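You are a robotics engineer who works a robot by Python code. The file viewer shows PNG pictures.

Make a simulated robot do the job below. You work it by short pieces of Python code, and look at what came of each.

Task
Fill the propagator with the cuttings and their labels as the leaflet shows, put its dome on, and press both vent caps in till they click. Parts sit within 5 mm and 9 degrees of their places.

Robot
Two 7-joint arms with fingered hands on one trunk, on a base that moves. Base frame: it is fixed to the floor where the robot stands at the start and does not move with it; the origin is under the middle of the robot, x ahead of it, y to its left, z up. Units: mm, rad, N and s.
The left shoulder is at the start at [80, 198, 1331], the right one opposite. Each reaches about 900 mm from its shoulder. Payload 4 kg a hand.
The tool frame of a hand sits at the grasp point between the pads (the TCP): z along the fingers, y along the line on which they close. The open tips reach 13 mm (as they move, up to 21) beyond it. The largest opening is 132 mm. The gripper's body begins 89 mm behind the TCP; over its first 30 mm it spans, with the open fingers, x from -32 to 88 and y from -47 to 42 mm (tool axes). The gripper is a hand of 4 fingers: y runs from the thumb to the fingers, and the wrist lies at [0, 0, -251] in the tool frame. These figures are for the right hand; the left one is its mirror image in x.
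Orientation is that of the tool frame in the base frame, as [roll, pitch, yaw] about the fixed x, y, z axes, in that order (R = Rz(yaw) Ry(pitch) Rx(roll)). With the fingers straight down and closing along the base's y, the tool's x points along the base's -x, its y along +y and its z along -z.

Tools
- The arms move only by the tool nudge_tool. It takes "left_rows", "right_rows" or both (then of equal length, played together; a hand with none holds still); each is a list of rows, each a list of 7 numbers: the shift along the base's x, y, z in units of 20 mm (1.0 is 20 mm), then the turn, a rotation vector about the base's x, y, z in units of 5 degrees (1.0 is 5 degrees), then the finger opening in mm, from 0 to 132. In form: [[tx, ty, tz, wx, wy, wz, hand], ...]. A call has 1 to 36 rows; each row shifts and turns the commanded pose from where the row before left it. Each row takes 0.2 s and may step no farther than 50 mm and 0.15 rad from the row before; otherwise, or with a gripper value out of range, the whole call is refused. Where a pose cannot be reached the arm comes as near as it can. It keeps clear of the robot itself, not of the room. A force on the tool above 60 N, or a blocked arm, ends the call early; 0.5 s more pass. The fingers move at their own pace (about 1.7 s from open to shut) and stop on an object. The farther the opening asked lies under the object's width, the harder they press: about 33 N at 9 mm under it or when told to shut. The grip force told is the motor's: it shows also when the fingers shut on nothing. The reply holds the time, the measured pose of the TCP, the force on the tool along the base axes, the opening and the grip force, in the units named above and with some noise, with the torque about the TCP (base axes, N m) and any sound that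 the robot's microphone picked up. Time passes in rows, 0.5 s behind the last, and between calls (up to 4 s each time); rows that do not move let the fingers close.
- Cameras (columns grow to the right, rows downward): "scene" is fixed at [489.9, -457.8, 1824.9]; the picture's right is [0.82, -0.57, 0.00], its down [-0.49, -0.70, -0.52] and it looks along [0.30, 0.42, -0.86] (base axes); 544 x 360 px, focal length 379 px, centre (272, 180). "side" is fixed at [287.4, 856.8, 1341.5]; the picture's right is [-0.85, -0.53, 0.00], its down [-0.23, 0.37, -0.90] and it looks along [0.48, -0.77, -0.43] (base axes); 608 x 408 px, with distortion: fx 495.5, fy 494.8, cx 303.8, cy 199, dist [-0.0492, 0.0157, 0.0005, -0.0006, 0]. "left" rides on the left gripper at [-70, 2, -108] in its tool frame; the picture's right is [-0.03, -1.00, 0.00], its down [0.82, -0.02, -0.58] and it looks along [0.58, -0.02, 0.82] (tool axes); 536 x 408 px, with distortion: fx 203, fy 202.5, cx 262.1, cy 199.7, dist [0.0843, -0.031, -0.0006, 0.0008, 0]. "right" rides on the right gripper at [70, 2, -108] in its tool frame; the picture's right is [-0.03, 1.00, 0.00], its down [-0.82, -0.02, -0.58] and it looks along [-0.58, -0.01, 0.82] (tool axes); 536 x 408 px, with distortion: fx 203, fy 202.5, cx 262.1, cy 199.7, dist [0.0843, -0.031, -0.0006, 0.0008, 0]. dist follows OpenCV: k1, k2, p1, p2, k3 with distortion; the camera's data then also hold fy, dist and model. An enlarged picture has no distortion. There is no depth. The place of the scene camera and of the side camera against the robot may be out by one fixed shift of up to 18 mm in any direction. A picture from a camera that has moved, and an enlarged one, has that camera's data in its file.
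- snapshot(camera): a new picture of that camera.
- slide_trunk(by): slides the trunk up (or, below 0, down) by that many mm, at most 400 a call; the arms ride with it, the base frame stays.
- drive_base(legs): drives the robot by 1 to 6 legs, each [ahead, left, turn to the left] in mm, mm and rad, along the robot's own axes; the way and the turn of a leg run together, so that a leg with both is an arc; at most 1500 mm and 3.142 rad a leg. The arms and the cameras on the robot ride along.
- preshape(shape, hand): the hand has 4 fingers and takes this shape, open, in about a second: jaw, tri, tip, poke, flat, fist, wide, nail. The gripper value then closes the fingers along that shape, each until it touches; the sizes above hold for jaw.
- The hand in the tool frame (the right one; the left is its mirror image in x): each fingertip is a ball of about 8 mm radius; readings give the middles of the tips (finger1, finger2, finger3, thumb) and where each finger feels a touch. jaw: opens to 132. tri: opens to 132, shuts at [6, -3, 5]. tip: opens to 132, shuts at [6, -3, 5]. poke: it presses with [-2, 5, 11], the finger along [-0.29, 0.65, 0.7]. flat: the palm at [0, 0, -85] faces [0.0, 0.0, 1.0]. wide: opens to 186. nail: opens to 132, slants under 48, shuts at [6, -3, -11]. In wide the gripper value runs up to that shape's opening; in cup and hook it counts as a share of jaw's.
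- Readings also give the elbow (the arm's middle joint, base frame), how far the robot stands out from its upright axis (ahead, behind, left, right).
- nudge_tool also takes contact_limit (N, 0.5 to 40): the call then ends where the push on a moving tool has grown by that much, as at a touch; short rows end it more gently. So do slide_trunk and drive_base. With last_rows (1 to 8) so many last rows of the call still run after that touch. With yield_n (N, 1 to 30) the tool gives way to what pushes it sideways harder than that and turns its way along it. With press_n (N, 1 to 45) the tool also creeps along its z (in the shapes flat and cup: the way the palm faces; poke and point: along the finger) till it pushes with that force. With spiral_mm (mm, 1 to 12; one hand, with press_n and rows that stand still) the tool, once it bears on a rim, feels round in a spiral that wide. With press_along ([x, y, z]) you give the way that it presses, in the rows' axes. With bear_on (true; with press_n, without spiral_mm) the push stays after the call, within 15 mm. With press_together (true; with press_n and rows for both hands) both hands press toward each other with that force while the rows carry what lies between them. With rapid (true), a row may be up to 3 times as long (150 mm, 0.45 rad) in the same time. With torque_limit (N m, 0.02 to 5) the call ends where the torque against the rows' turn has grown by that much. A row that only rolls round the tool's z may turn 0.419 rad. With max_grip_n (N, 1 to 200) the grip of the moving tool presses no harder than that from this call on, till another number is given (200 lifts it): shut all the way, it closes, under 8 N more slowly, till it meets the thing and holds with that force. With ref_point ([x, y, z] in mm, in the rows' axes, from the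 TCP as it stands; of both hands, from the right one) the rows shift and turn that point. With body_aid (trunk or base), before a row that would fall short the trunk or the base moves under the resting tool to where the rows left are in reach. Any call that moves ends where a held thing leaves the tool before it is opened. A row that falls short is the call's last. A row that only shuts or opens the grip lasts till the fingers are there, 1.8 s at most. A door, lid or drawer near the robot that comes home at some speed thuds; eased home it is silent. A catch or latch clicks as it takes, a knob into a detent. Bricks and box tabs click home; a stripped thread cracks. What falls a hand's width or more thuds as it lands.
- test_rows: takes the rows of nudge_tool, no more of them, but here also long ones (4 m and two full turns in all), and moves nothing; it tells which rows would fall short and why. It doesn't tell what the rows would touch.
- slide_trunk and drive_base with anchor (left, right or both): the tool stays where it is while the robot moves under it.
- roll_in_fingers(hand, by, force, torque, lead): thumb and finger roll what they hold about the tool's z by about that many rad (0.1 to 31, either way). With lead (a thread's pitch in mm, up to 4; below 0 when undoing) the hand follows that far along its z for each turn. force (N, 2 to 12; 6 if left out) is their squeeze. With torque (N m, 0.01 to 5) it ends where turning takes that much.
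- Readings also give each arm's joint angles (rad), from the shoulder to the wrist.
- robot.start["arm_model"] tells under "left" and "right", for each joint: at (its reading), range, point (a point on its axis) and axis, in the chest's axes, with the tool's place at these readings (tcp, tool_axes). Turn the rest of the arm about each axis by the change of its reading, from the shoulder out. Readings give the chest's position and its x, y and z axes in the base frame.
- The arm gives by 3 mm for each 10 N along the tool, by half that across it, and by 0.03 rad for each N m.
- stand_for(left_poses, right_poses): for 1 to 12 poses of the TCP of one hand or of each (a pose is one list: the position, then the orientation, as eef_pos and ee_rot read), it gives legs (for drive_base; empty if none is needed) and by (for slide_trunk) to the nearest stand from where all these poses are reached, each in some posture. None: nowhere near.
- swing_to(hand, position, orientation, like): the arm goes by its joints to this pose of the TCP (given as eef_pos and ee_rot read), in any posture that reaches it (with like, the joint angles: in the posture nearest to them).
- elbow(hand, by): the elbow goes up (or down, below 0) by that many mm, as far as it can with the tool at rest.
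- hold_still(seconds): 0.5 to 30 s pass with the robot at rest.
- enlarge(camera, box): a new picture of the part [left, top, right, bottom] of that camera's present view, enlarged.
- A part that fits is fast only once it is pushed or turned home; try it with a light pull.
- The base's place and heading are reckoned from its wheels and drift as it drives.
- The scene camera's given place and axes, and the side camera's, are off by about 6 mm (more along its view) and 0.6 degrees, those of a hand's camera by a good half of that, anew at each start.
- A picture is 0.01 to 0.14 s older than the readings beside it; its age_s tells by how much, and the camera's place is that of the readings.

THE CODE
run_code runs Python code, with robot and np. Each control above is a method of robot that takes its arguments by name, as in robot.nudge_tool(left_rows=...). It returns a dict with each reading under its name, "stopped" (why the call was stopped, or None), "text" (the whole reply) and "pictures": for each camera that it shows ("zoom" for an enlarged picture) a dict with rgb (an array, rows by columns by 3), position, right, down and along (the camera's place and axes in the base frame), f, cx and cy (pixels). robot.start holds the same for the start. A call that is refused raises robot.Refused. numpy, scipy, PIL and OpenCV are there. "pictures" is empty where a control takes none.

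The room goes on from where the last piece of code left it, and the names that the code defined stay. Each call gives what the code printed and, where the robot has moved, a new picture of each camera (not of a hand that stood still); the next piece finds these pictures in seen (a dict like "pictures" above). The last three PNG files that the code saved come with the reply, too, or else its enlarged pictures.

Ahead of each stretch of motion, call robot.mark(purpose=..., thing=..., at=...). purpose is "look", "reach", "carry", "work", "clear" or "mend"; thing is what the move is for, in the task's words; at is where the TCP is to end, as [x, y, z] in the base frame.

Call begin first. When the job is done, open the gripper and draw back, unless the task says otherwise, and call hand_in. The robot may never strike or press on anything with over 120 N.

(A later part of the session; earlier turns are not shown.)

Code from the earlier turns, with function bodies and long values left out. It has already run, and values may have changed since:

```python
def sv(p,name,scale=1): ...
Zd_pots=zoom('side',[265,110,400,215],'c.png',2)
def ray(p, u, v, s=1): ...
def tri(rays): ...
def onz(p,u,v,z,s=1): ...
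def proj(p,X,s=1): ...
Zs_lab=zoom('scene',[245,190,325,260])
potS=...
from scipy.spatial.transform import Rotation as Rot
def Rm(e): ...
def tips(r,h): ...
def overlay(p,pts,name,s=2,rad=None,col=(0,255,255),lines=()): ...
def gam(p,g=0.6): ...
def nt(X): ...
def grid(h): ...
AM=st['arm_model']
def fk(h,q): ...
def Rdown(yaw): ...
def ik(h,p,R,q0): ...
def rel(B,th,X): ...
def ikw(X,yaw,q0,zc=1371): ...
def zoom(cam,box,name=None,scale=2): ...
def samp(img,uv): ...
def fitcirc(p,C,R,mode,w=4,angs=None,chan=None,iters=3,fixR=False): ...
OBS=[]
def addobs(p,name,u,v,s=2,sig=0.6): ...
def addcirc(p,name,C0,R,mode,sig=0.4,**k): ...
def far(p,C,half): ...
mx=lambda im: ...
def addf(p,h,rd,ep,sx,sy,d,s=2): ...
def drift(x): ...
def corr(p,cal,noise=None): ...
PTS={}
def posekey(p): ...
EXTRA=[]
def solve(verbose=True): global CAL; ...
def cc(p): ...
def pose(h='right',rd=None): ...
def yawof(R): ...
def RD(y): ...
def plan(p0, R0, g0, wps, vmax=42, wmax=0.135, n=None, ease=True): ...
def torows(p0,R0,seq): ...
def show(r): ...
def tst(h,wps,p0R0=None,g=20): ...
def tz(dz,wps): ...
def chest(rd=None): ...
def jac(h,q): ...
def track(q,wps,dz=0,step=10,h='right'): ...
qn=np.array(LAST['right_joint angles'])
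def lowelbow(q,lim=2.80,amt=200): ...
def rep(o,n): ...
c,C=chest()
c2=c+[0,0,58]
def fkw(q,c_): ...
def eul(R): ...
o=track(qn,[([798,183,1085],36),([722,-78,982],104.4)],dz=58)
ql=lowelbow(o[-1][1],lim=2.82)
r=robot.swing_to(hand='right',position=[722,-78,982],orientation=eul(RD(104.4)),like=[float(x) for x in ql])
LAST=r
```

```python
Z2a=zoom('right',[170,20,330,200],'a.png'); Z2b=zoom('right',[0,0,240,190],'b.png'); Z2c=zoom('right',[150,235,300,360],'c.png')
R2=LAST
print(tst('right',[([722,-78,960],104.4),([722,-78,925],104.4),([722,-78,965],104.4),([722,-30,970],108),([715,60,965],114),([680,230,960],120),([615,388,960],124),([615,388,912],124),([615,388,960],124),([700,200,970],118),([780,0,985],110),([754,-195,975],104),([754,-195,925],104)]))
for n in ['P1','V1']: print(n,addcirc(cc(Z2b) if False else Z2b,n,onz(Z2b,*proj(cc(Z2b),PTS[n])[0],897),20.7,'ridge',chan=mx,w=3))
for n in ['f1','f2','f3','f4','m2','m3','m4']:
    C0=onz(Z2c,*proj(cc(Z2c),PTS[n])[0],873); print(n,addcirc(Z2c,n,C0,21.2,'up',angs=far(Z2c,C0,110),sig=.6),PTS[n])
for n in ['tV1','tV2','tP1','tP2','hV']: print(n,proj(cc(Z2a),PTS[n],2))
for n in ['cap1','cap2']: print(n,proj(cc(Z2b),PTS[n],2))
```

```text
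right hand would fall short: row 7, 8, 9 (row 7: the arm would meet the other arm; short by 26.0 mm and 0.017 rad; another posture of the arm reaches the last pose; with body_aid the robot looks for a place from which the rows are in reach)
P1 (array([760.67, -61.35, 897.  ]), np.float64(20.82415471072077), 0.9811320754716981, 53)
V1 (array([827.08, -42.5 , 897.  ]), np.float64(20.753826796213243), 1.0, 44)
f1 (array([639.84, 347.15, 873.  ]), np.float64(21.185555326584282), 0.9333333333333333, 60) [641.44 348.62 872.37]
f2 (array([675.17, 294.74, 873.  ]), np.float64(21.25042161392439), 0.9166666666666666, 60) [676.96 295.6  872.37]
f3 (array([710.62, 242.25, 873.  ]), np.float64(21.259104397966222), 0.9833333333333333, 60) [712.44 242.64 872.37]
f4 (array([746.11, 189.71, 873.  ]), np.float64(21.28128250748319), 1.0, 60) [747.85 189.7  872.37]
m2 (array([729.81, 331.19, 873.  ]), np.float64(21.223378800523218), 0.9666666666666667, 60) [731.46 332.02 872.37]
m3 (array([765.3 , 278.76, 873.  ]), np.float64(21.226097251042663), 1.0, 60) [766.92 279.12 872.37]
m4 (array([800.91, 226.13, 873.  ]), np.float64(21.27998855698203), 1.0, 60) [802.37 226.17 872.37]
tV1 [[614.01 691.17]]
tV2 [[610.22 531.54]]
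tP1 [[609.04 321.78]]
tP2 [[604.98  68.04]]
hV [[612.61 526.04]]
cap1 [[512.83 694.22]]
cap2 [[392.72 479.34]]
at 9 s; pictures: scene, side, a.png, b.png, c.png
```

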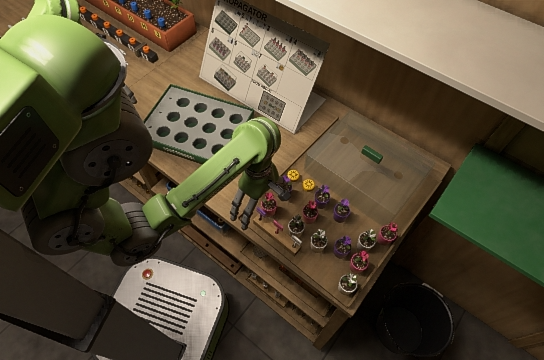

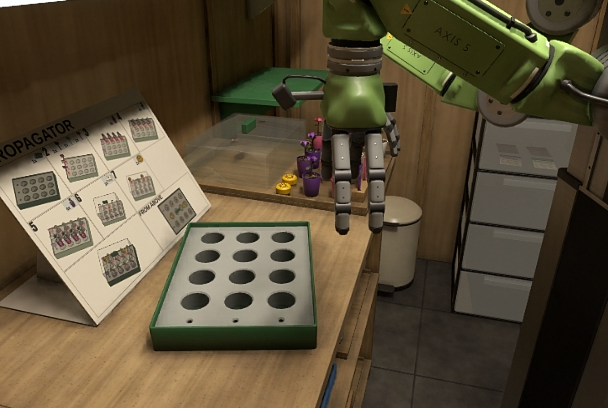

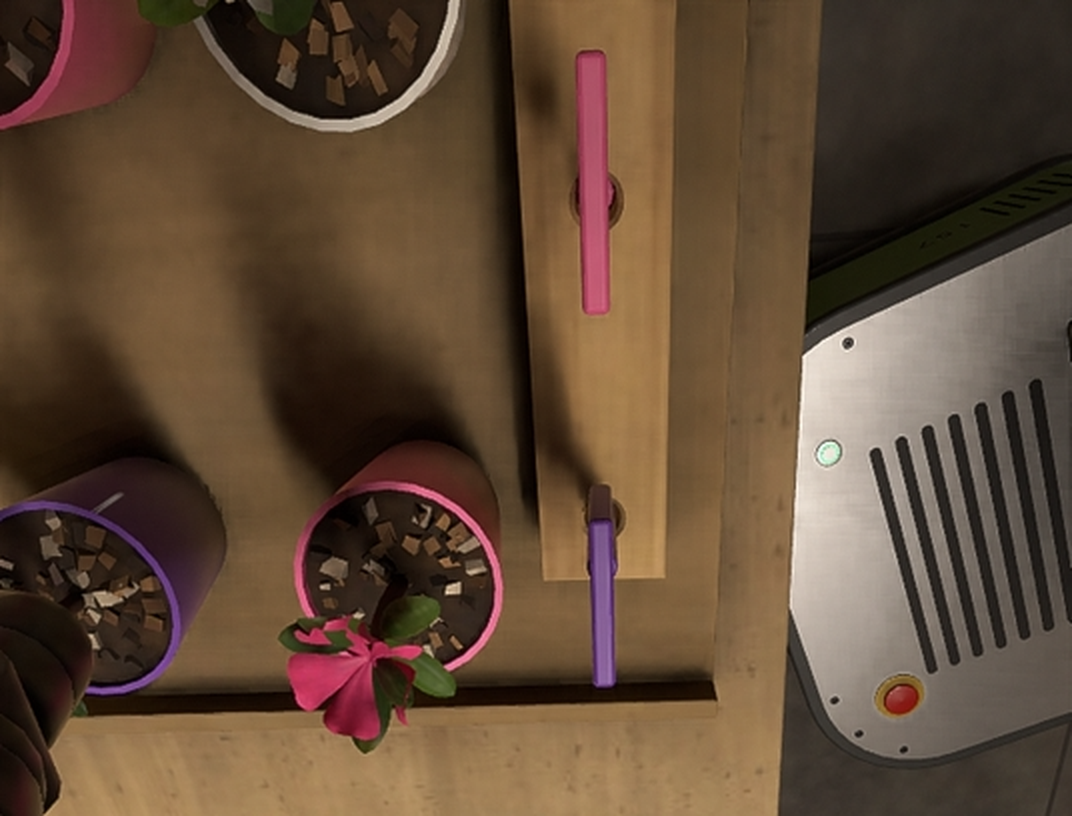

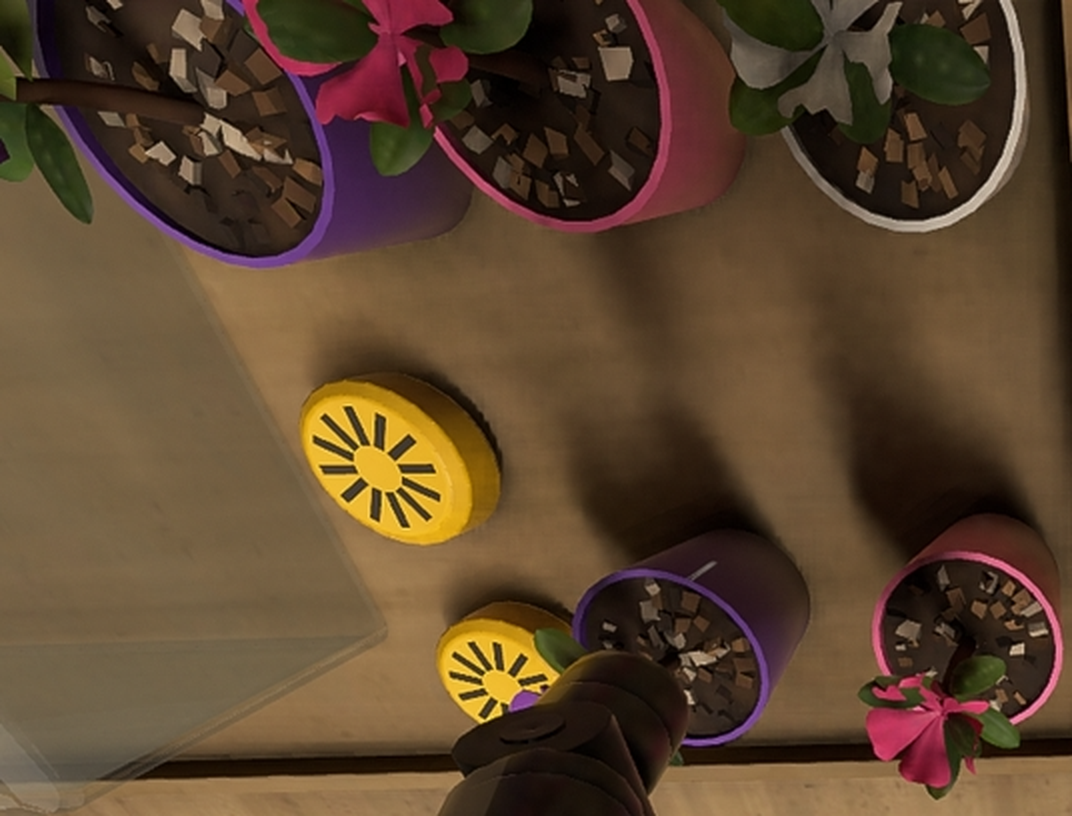

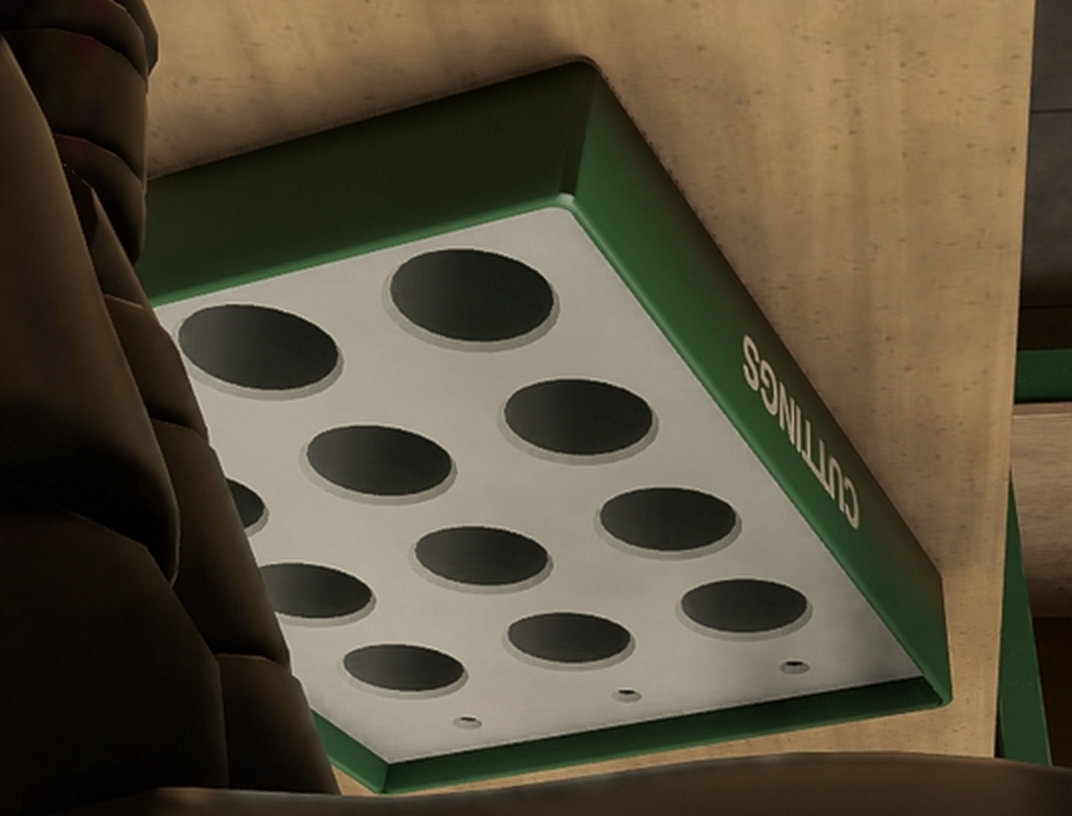

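```python
addobs(Z2a,'tV1',604,683,sig=2); addobs(Z2a,'tV2',601,523,sig=2); addobs(Z2a,'tP1',596,309,sig=2); addobs(Z2a,'tP2',591,55,sig=2)
addobs(Z2a,'hV',604,518,sig=1); addobs(Z2a,'hP',597,200,sig=1)
addobs(Z2b,'cap2',377,467,sig=1); addobs(Z2b,'cap1',500,685,sig=1.2)
for n,uv in zip(['lf','lm','lb'],[(794,667),(626,695),(467,722)]): addobs(Z2c,n,*uv,sig=.8)
solve()
p0,R0=pose(); pl,Rl=pose('left')
N=9; w=np.ones(N); w[[0,-1]]=0.45; w[[1,-2]]=0.9; ff=np.cumsum(w)/w.sum()
sh=np.array([250,251.]); a0=np.arctan2(*(pl[:2]-sh)[::-1])
lw=[]
for f in [.33,.66,1]:
    aa=a0+(np.radians(82)-a0)*f; r_=301+(395-301)*min(1,f*1.6); lw.append((np.r_[sh+r_*np.array([np.cos(aa),np.sin(aa)]),pl[2]-25*f],Rot.from_euler('z',aa-a0).as_matrix()@Rl,132))
ls=plan(pl,Rl,132,lw,vmax=47); lr=torows(pl,Rl,ls); N=len(lr)
rs=plan(p0,R0,132,[(np.array([719,-77,972.]),RD(104.4),16)],n=N,ease=False); rr=torows(p0,R0,rs)
print(N,ls[-1][0],robot.test_rows(right_rows=rr,left_rows=lr)['text'])
```

```text
rms 0.4026776541712038 []
shift [ 7.86 -2.94 -4.24] []
scene [-1.13  2.96 -2.55] [-0.15 -0.12 -0.34]
side [ 3.84 -5.88  0.92] [0.01 0.21 0.08]
right [-4.66 -2.43  2.29] [-0.22  0.13 -0.12]
left [ 2.76 -3.3   4.22] [ 0.05 -0.1  -0.04]
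drift [-5.33 -0.05  9.93] []
{'P1': array([ 48.38, -79.82]), 'P2': array([ 57.22, -67.75]), 'M1': array([ 71.21, -39.57]), 'M2': array([ 74.97, -30.34]), 'N': array([81.79,  6.6 ])}
P1 [763.8  -61.25 896.86] [0.63 0.57 1.9 ]
P2 [ 842.71 -143.73  896.86] [0.8  0.74 1.9 ]
P3 [ 972.13 -309.75  896.86] [1.05 0.95 1.9 ]
P4 [ 859.26 -325.47  896.86] [1.  0.9 1.9]
V1 [829.17 -42.47 896.87] [0.62 0.57 1.9 ]
V2 [ 898.95 -125.58  896.87] [0.81 0.74 1.9 ]
V3 [ 916.33 -189.62  896.86] [0.89 0.81 1.9 ]
V4 [ 851.13 -269.99  896.88] [0.94 0.85 1.9 ]
W1 [ 786.11 -156.78  896.86] [0.8  0.74 1.9 ]
W2 [ 810.16 -222.85  896.86] [0.87 0.79 1.9 ]
W3 [ 913.08 -292.49  896.87] [0.99 0.89 1.9 ]
W4 [ 799.57 -350.75  896.86] [1.02 0.92 1.9 ]
b1 [750.83 421.43 872.15] [0.52 0.68 1.89]
b2 [786.44 368.52 872.15] [0.51 0.64 1.89]
b3 [821.99 315.72 872.15] [0.49 0.59 1.89]
b4 [857.55 262.84 872.15] [0.51 0.56 1.89]
cap1 [885.9  -10.99 870.02] [0.66 0.63 1.91]
cap2 [903.01 -62.43 870.04] [0.69 0.65 1.91]
f1 [641.87 348.28 872.14] [0.44 0.62 1.89]
f2 [677.5  295.35 872.15] [0.42 0.57 1.88]
f3 [713.1  242.47 872.15] [0.43 0.54 1.88]
f4 [748.65 189.63 872.15] [0.45 0.51 1.88]
h1 [1055.15  -96.36  965.77] [1.43 1.39 2.17]
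h2 [1068.05  -93.03  965.69] [1.44 1.39 2.17]
h3 [1081.62 -148.09  966.09] [1.48 1.41 2.18]
h4 [1069.06 -151.22  966.26] [1.47 1.41 2.18]
hP [ 738.81 -134.59  873.67] [0.75 0.63 1.92]
hV [723.67 -76.87 873.66] [0.69 0.6  1.92]
hW [ 753.44 -192.53  873.67] [0.88 0.77 1.92]
lb [724.18 460.82 874.04] [0.57 0.75 1.9 ]
lf [615.3  387.64 874.03] [0.48 0.7  1.9 ]
lm [669.69 424.4  874.03] [0.49 0.71 1.9 ]
m1 [696.38 384.82 872.15] [0.45 0.64 1.89]
m2 [731.93 331.94 872.15] [0.46 0.61 1.89]
m3 [767.52 279.13 872.15] [0.44 0.55 1.89]
m4 [803.12 226.25 872.15] [0.46 0.53 1.89]
tP1 [ 737.23 -124.83  933.05] [0.83 0.69 1.99]
tP2 [ 744.29 -152.44  931.5 ] [0.83 0.68 2.  ]
tV1 [722.42 -67.21 933.06] [0.81 0.73 1.98]
tV2 [729.52 -94.69 931.55] [0.82 0.71 1.99]
tW1 [ 752.06 -182.38  933.38] [1.15 0.91 2.03]
tW2 [ 759.33 -210.16  931.6 ] [1.18 0.97 2.04]
vent1 [1046.61  -35.16  940.72] [1.07 1.03 1.97]
vent2 [1090.89 -208.62  940.72] [1.22 1.15 1.97]
11 [ 304.97  642.16 1059.5 ] every row is in reach
left fingertips at the last pose, as now bent (base frame): [[229.0, 651.0, 1055.0], [234.0, 615.0, 1055.0], [380.0, 636.0, 1055.0], [375.0, 671.0, 1055.0]]
right fingertips at the last pose, as now bent (base frame): [[653.0, -114.0, 968.0], [644.0, -79.0, 968.0], [787.0, -42.0, 968.0], [796.0, -77.0, 968.0]]
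at 9 s; pictures: scene, side
```

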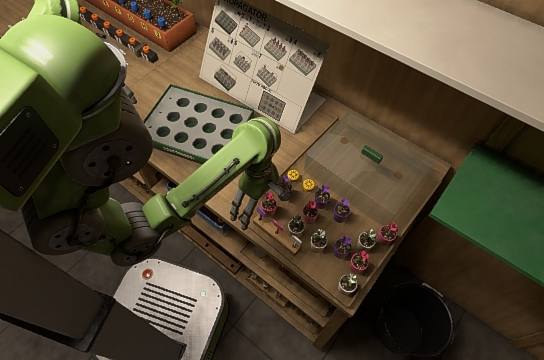

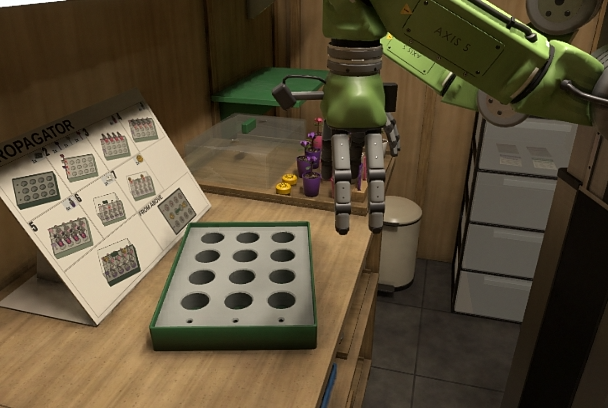

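```python
robot.mark(purpose='reach',thing='purple label',at=[719,-77,972])
r=robot.nudge_tool(right_rows=rr,left_rows=lr); LAST=r; show(r); print(r['left_eef_pos'],r['chest position'])
Z3a=zoom('side',[290,110,420,230],'a.png'); Z3b=zoom('right',[150,60,390,300],'b.png'); Z3c=zoom('scene',[215,165,305,245],'c.png')
```

```text
stop None t 11.9 pos [720.4 -78.1 972.7] yaw 104.4 tilt [-0.14 -0.27] F [0.4, -0.3, 0.7] T [-0.01, -0.03, 0.02] gap 14.9 0.1
    right_fingertips: [[18.3, 14.8, 4.8], [-17.6, 15.3, 6.0], [-17.9, -15.3, 4.6], [18.1, -15.7, 5.2]]
    right_joint angles: [0.688, -0.681, 0.754, 1.929, 2.016, 2.67, -1.424]
    left joints allow a turn about the tool's z of: [0.698, -5.585]
    right joints allow a turn about the tool's z of: [4.538, 0.0]
[303.3, 643.0, 1058.6] [303.3, 45.9, 1425.2]
at 12 s; pictures: scene, right, left, side, a.png, b.png, c.png
```

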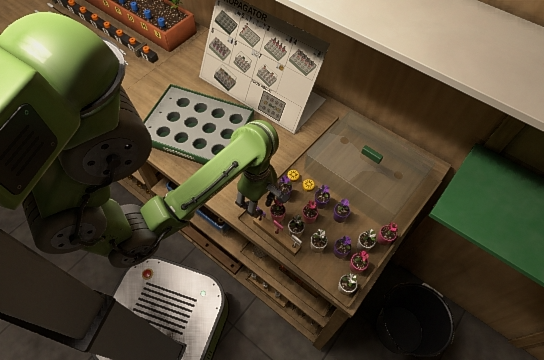

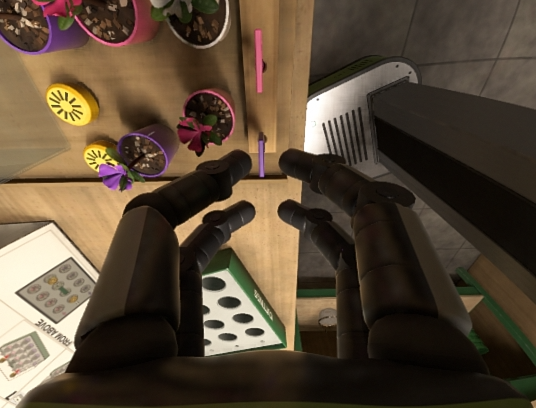

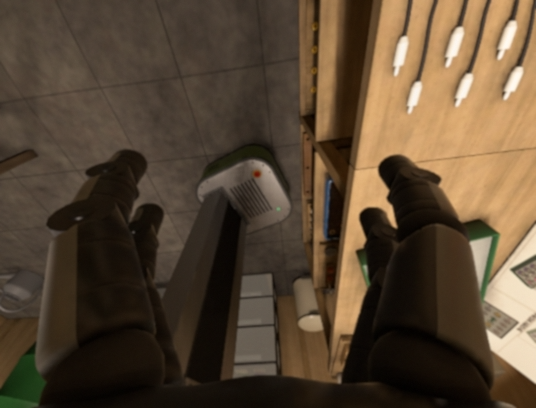

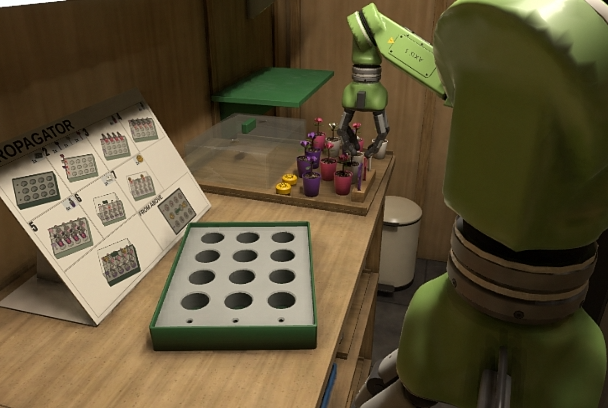

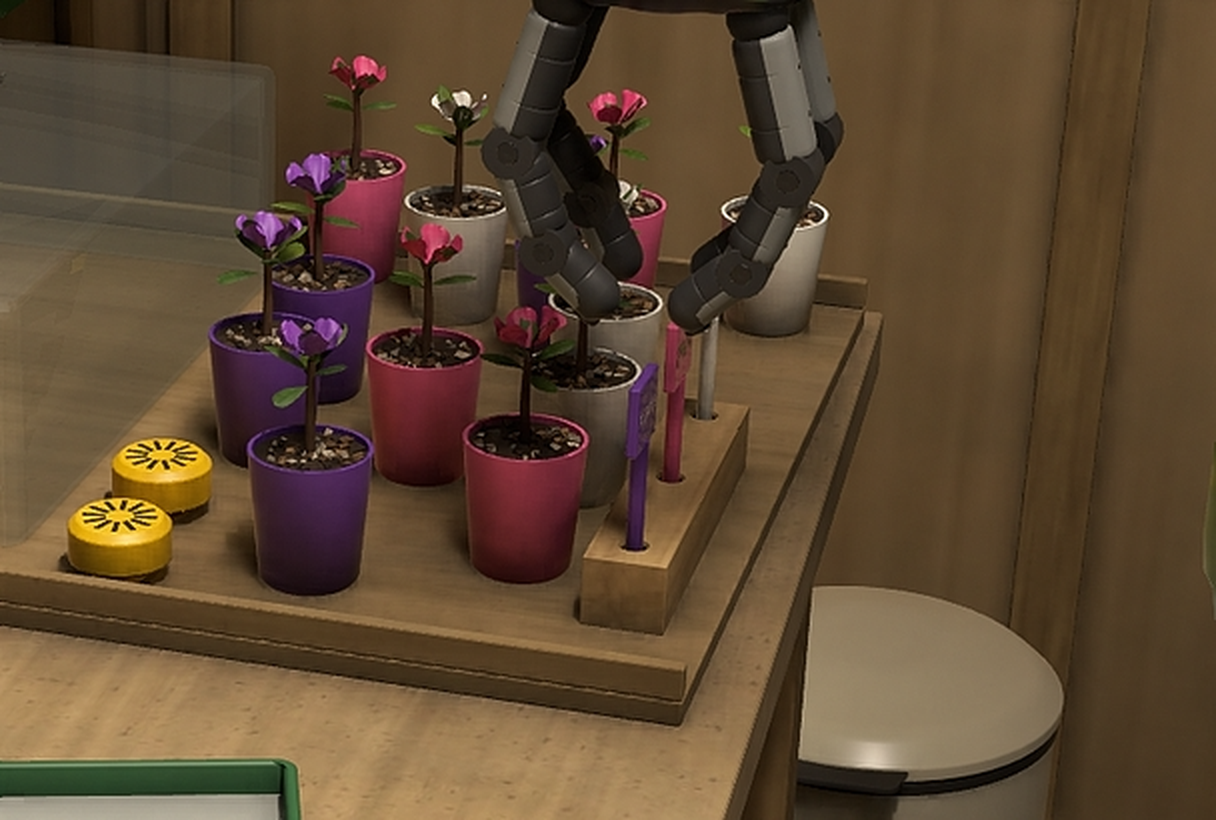

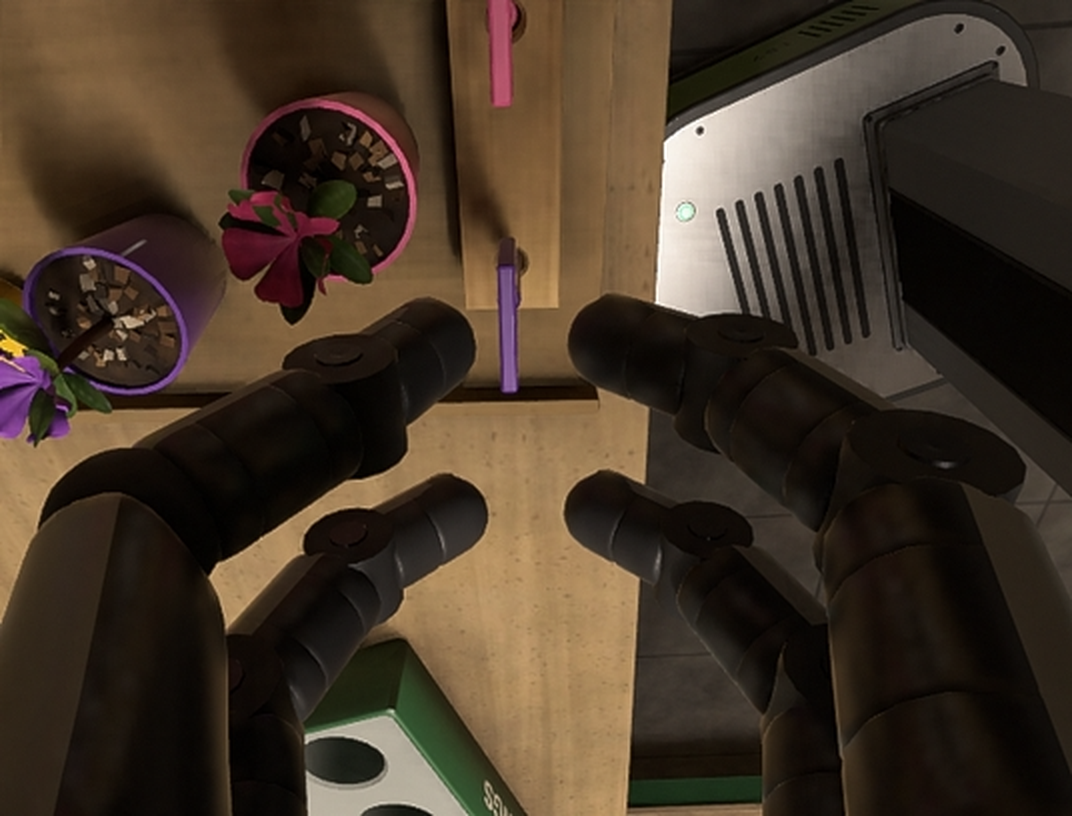

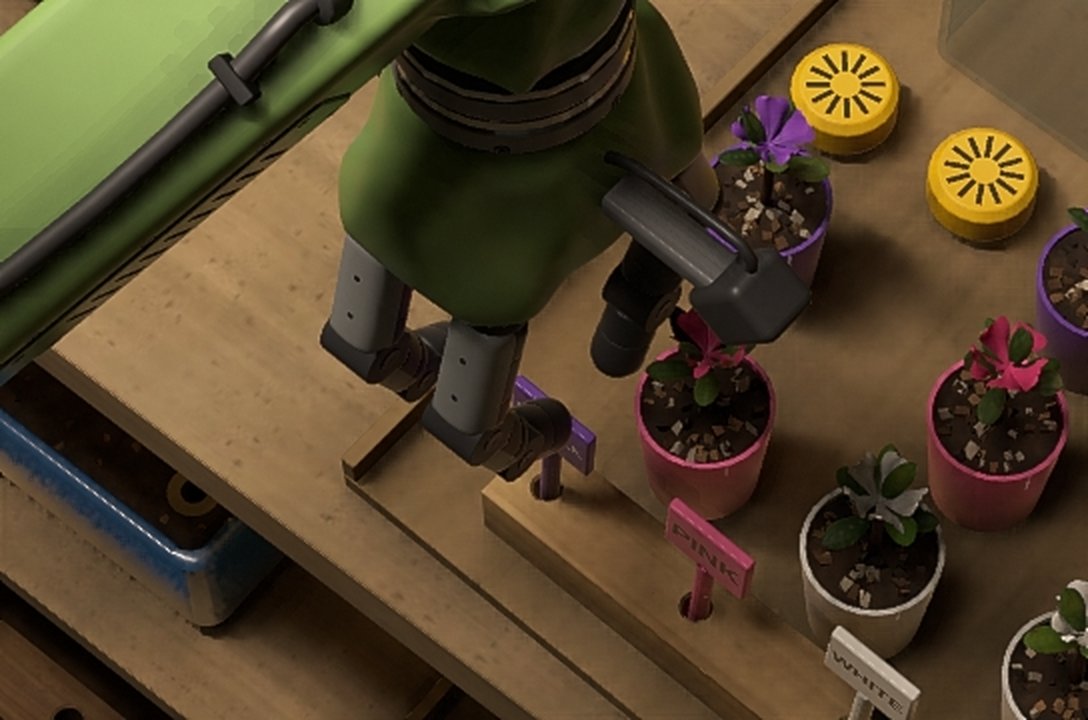

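```python
R3=LAST
def tool(X,rd=None):
    p,R=pose('right',rd); return (np.atleast_2d(X)-p)@R
def onplane_tool(pic,u,v,axis,val,rd=None,s=2):
    p,R=pose('right',rd); o,d=ray(cc(pic),u,v,s); o=R.T@(o-p); d=R.T@d; return o+d*(val-o[axis])/d[axis]
for n,uv in dict(PIPa=(506,153),DIPa=(542,254),tipa=(596,297),PIPb=(786,182),DIPb=(741,273),tipb=(692,311)).items():
    print(n,onplane_tool(Z3a,*uv,0,-18 if 'tip' in n else -27))
fl,e=tri([ray(cc(Z3a),530,318,2),ray(cc(Z3b),281,243,2),ray(cc(Z2a),362,662,2),ray(cc(Zs_lab),382,65,2)]); print('flower',fl,e,tool(fl))
for uv in [(497,322),(565,318),(530,306),(530,348),(483,357),(570,343)]: print(onplane_tool(Z3a,*uv,0,tool(fl)[0,0]))
for uv in [(337,226),(328,255),(221,250),(280,305),(240,205),(310,210)]: print(tool(onz(cc(Z3b),*uv,fl[2],2)))
print('flag',tool([PTS['tV1'],PTS['tV2'],PTS['tP1'],PTS['tP2'],PTS['hV']]))
print(tool(onz(cc(Z3b),509,389,933,2)),tool(onz(cc(Z3b),506,268,931.5,2)))
overlay(cc(Z3b),np.r_[tips(LAST,'right')],'a.png',rad=8); overlay(cc(Z3a),np.r_[tips(LAST,'right')],'b.png',rad=8)
```

```text
PIPa [-27.   -45.55 -41.04]
DIPa [-27.   -32.92  -9.25]
tipa [-18.   -16.99   6.5 ]
PIPb [-27.    41.97 -40.57]
DIPb [-27.    30.06  -9.96]
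tipb [-18.    13.9    7.65]
flower [765.43 -77.01 947.18] [1.6, 19.0, 7.2, 11.7] [[ 10.06 -43.97  25.4 ]]
[ 10.06 -55.78  29.71]
[ 10.06 -32.94  25.65]
[ 10.06 -44.83  22.82]
[ 10.06 -44.32  37.54]
[ 10.06 -60.19  42.64]
[ 10.06 -30.93  34.18]
[[ 32.52 -34.38  25.52]]
[[ 27.25 -36.93  25.49]]
[[ 28.64 -56.68  25.43]]
[[ 17.68 -47.96  25.42]]
[[ 36.62 -51.18  25.48]]
[[ 35.46 -38.78  25.52]]
flag [[-10.2   -4.81  39.59]
 [ 18.18  -4.85  41.2 ]
 [ 49.29  -4.8   39.83]
 [ 77.78  -4.77  41.5 ]
 [ -0.77  -3.83  99.02]]
[[-9.71 -3.93 39.65]] [[18.48 -3.92 41.26]]
at 12 s; pictures: a.png, b.png
```

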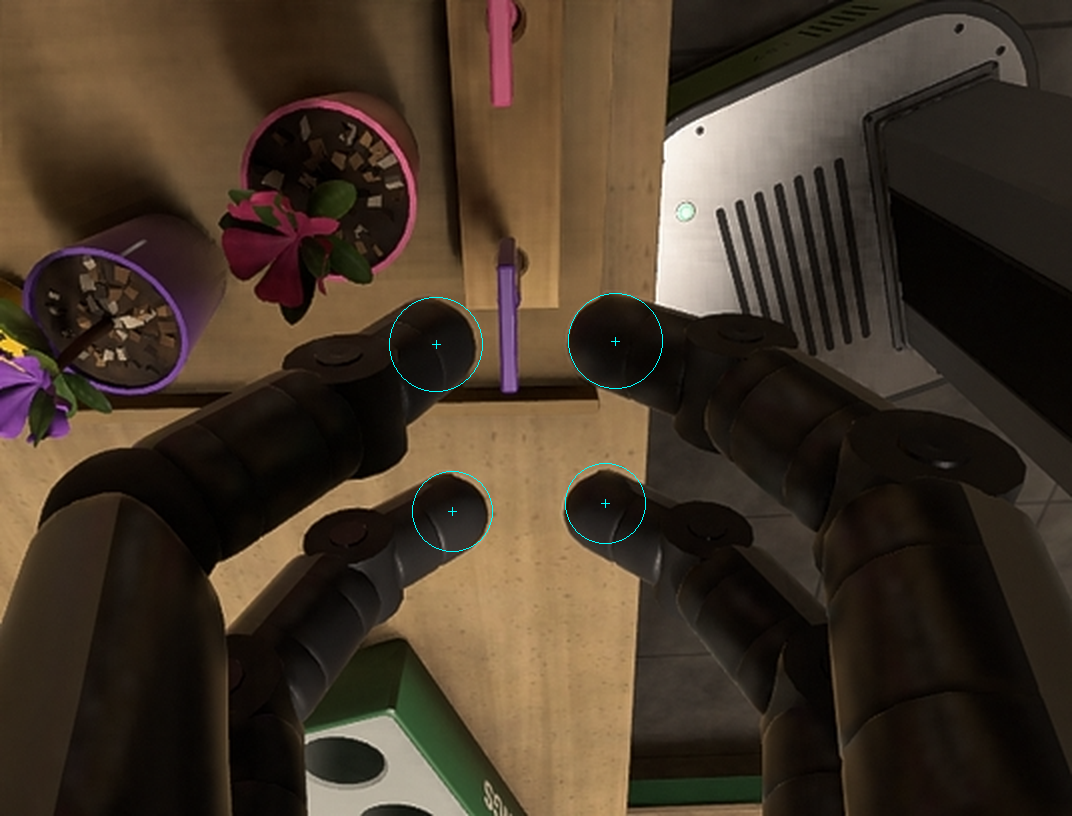

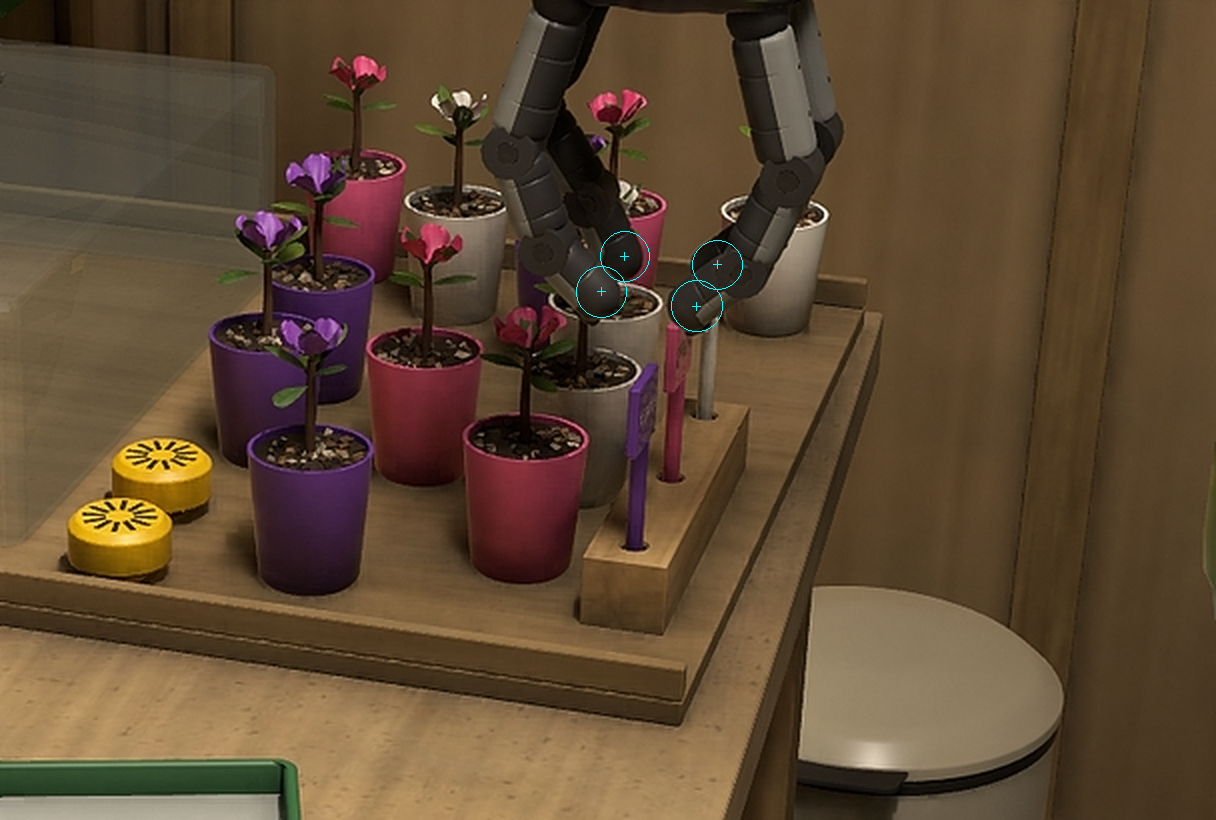

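```python
Zs_p2=zoom('scene',[250,160,405,300],'a.png'); Zd_p2=zoom('side',[265,110,400,215],'b.png')
print('P1 before',PTS['P1'])
for pic,uv in [(Z3b,(330,190)),(Z3a,(526,436)),(Z3c,(706,408))]:
    q=cc(pic); print(fitcirc(q,onz(q,*uv,896.9,2),20.7,'ridge',chan=mx,w=3))
for n in potS:
    if n!='P1':
        o=fitcirc(cc(Zs_p2),PTS[n],20.7,'ridge',chan=mx,w=3); print(n,o[0]-PTS[n],o[2])
print('flower now',*tri([ray(cc(Z3a),530,322,2),ray(cc(Z3b),281,243,2)]))
print('flower before',*tri([ray(cc(Zd_pots),676,410,2),ray(cc(Z2a),365,655,2),ray(cc(Zs_lab),382,72,2)]))
print('petal top before',*tri([ray(cc(Zd_pots),700,386,2),ray(cc(Zs_lab),415,45,2)]))
print(LAST['text'])
```

```text
P1 before [763.8  -61.25 896.86]
(array([772.55, -90.91, 896.9 ]), np.float64(20.647370473867333), 1.0, 48)
(array([772.67, -89.9 , 896.9 ]), np.float64(20.617998648988547), 0.9491525423728814, 59)
(array([772.82, -90.56, 896.9 ]), np.float64(20.55963917466228), 0.9545454545454546, 44)
V1 [1.16 0.44 0.  ] 0.6571428571428571
V2 [-0.01  0.04  0.  ] 0.9777777777777777
V3 [-0.39 -0.23  0.  ] 0.9629629629629629
P2 [-0.02 -0.04  0.  ] 0.9038461538461539
W1 [-0.01 -0.03  0.  ] 1.0
W2 [-0.03 -0.08  0.  ] 0.9811320754716981
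V4 [-0.37 -0.35  0.  ] 0.8888888888888888
W3 [-0.   -0.05  0.  ] 0.9818181818181818
P3 [-0.22 -0.13  0.  ] 0.9454545454545454
P4 [-0.1  -0.08  0.  ] 0.9803921568627451
W4 [-0.08 -0.09  0.  ] 1.0
flower now [773.89 -92.08 937.67] [0.1, 0.1]
flower before [764.16 -63.24 935.77] [0.3, 1.4, 1.3]
petal top before [766.01 -67.34 944.93] [6.8, 6.8]
time_s: 11.9
left_eef_pos: [303.3, 643.0, 1058.6]
left_ee_rot: [3.14, 0.0, -1.436]
left_contact_force: [0.2, 0.5, -0.5]
left_ft_torque: [-0.02, -0.02, -0.01]
left_finger_gap: 132.1
left_grip_force: 0.1
left_shape: jaw
left_fingertips: [[-18.1, 74.6, 5.1], [18.4, 74.2, 4.5], [18.5, -73.9, 5.1], [-18.1, -73.7, 4.7]]
left_joint angles: [0.796, -0.382, 1.454, 0.916, 2.051, 2.63, -2.391]
left_elbow: [263.0, 351.1, 1222.6]
right_eef_pos: [720.4, -78.1, 972.7]
right_ee_rot: [3.138, -0.004, -1.319]
right_contact_force: [0.4, -0.3, 0.7]
right_ft_torque: [-0.01, -0.03, 0.02]
right_finger_gap: 14.9
right_grip_force: 0.1
right_shape: tip
right_fingertips: [[18.3, 14.8, 4.8], [-17.6, 15.3, 6.0], [-17.9, -15.3, 4.6], [18.1, -15.7, 5.2]]
right_joint angles: [0.688, -0.681, 0.754, 1.929, 2.016, 2.67, -1.424]
right_elbow: [427.5, -64.9, 1131.9]
left joints allow a turn about the tool's z of: [0.698, -5.585]
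right joints allow a turn about the tool's z of: [4.538, 0.0]
trunk travel left (down, up): [-836.0, 4.0]
robot x, y, heading: [305.0, 45.2, 0.635]
stands out: [443.0, 275.0, 570.0, 437.0]
chest position: [303.3, 45.9, 1425.2]
chest axes: [[0.8029, 0.5961, -0.0009], [-0.5961, 0.8029, -0.0005], [0.0004, 0.0009, 1.0]]
at 12 s; pictures: a.png, b.png
```

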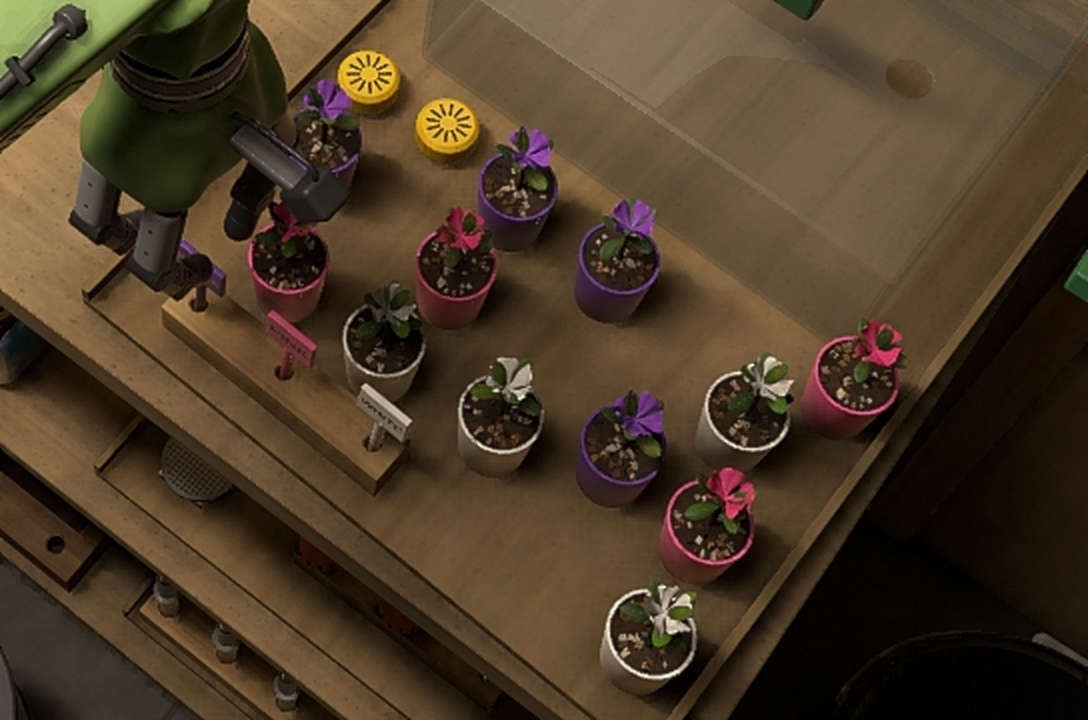

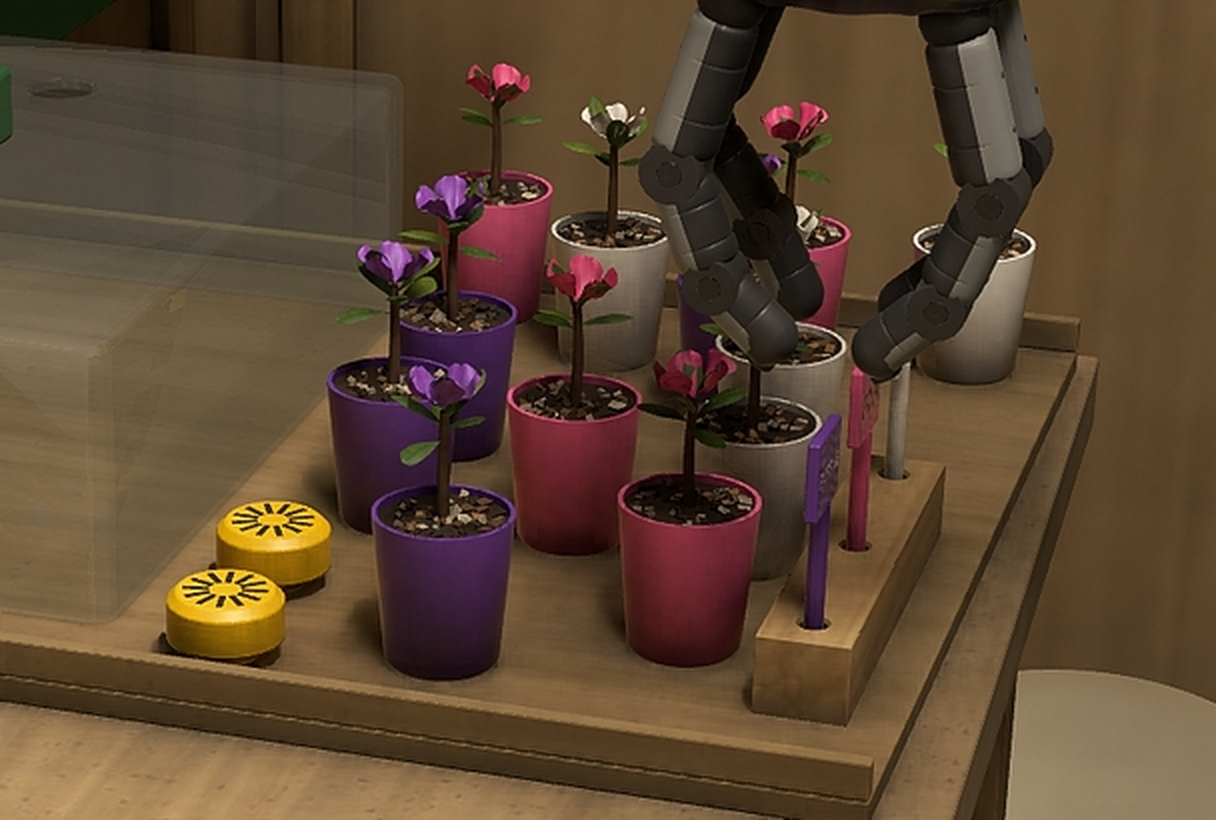

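```python
OBS[:]=[(o[0],'P1old',*o[2:]) if o[1]=='P1' else o for o in OBS]; PTS['P1old']=PTS['P1'].copy(); PTS['P1']=np.array([772.7,-90.5,896.9]); EXTRA.append((['P1old','P2'],.1))
GAP=16
def go(wps,check=True,vmax=42,n=None,ease=True,hold=0,start=None,quiet=False,**kw):
    global LAST,GAP
    p0,R0=start or pose()
    W=[(np.array(p,float),RD(y) if np.isscalar(y) else y,g) for p,y,g in wps]
    seq=plan(p0,R0,GAP,W,vmax=vmax,n=n,ease=ease); seq+=[seq[-1]]*hold
    rows=torows(p0,R0,seq)
    if check:
        t=robot.test_rows(right_rows=rows)['text'].split('\n')[0]
        if 'every row' not in t: raise RuntimeError(t)
    r=robot.nudge_tool(right_rows=rows,**kw); LAST=r; GAP=W[-1][2]
    if not quiet: show(r); print('   err',pose()[0]-W[-1][0],len(rows),'rows')
    return r
def grip(g,**kw):
    global LAST,GAP
    r=robot.nudge_tool(right_rows=[[0,0,0,0,0,0,g]],**kw); LAST=r; GAP=g; show(r); return r
T1=np.array([719.9,-63.0,928.3])
robot.mark(purpose='reach',thing='purple label',at=T1.tolist())
go([(T1+[0,0,24],104.4,16),(T1,104.4,16)],vmax=14)
Z4b=zoom('right',[190,90,340,220],'b.png'); Z4a=zoom('side',[320,140,400,210],'a.png')
```

```text
stop None t 13.4 pos [720.4 -62.  929. ] yaw 104.4 tilt [0.2  0.05] F [-0.3, -0.3, 0.4] T [0.01, -0.02, -0.02] gap 14.9 0.0
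    right_fingertips: [[18.5, 16.1, 5.3], [-17.7, 15.8, 5.0], [-18.0, -16.1, 4.7], [18.1, -15.7, 5.2]]
    right_joint angles: [0.634, -0.574, 0.508, 1.97, 2.206, 2.442, -1.183]
    right joints allow a turn about the tool's z of: [4.189, -1.396]
   err [0.5 1.  0.7] 6 rows
at 13 s; pictures: scene, right, side, b.png, a.png
```

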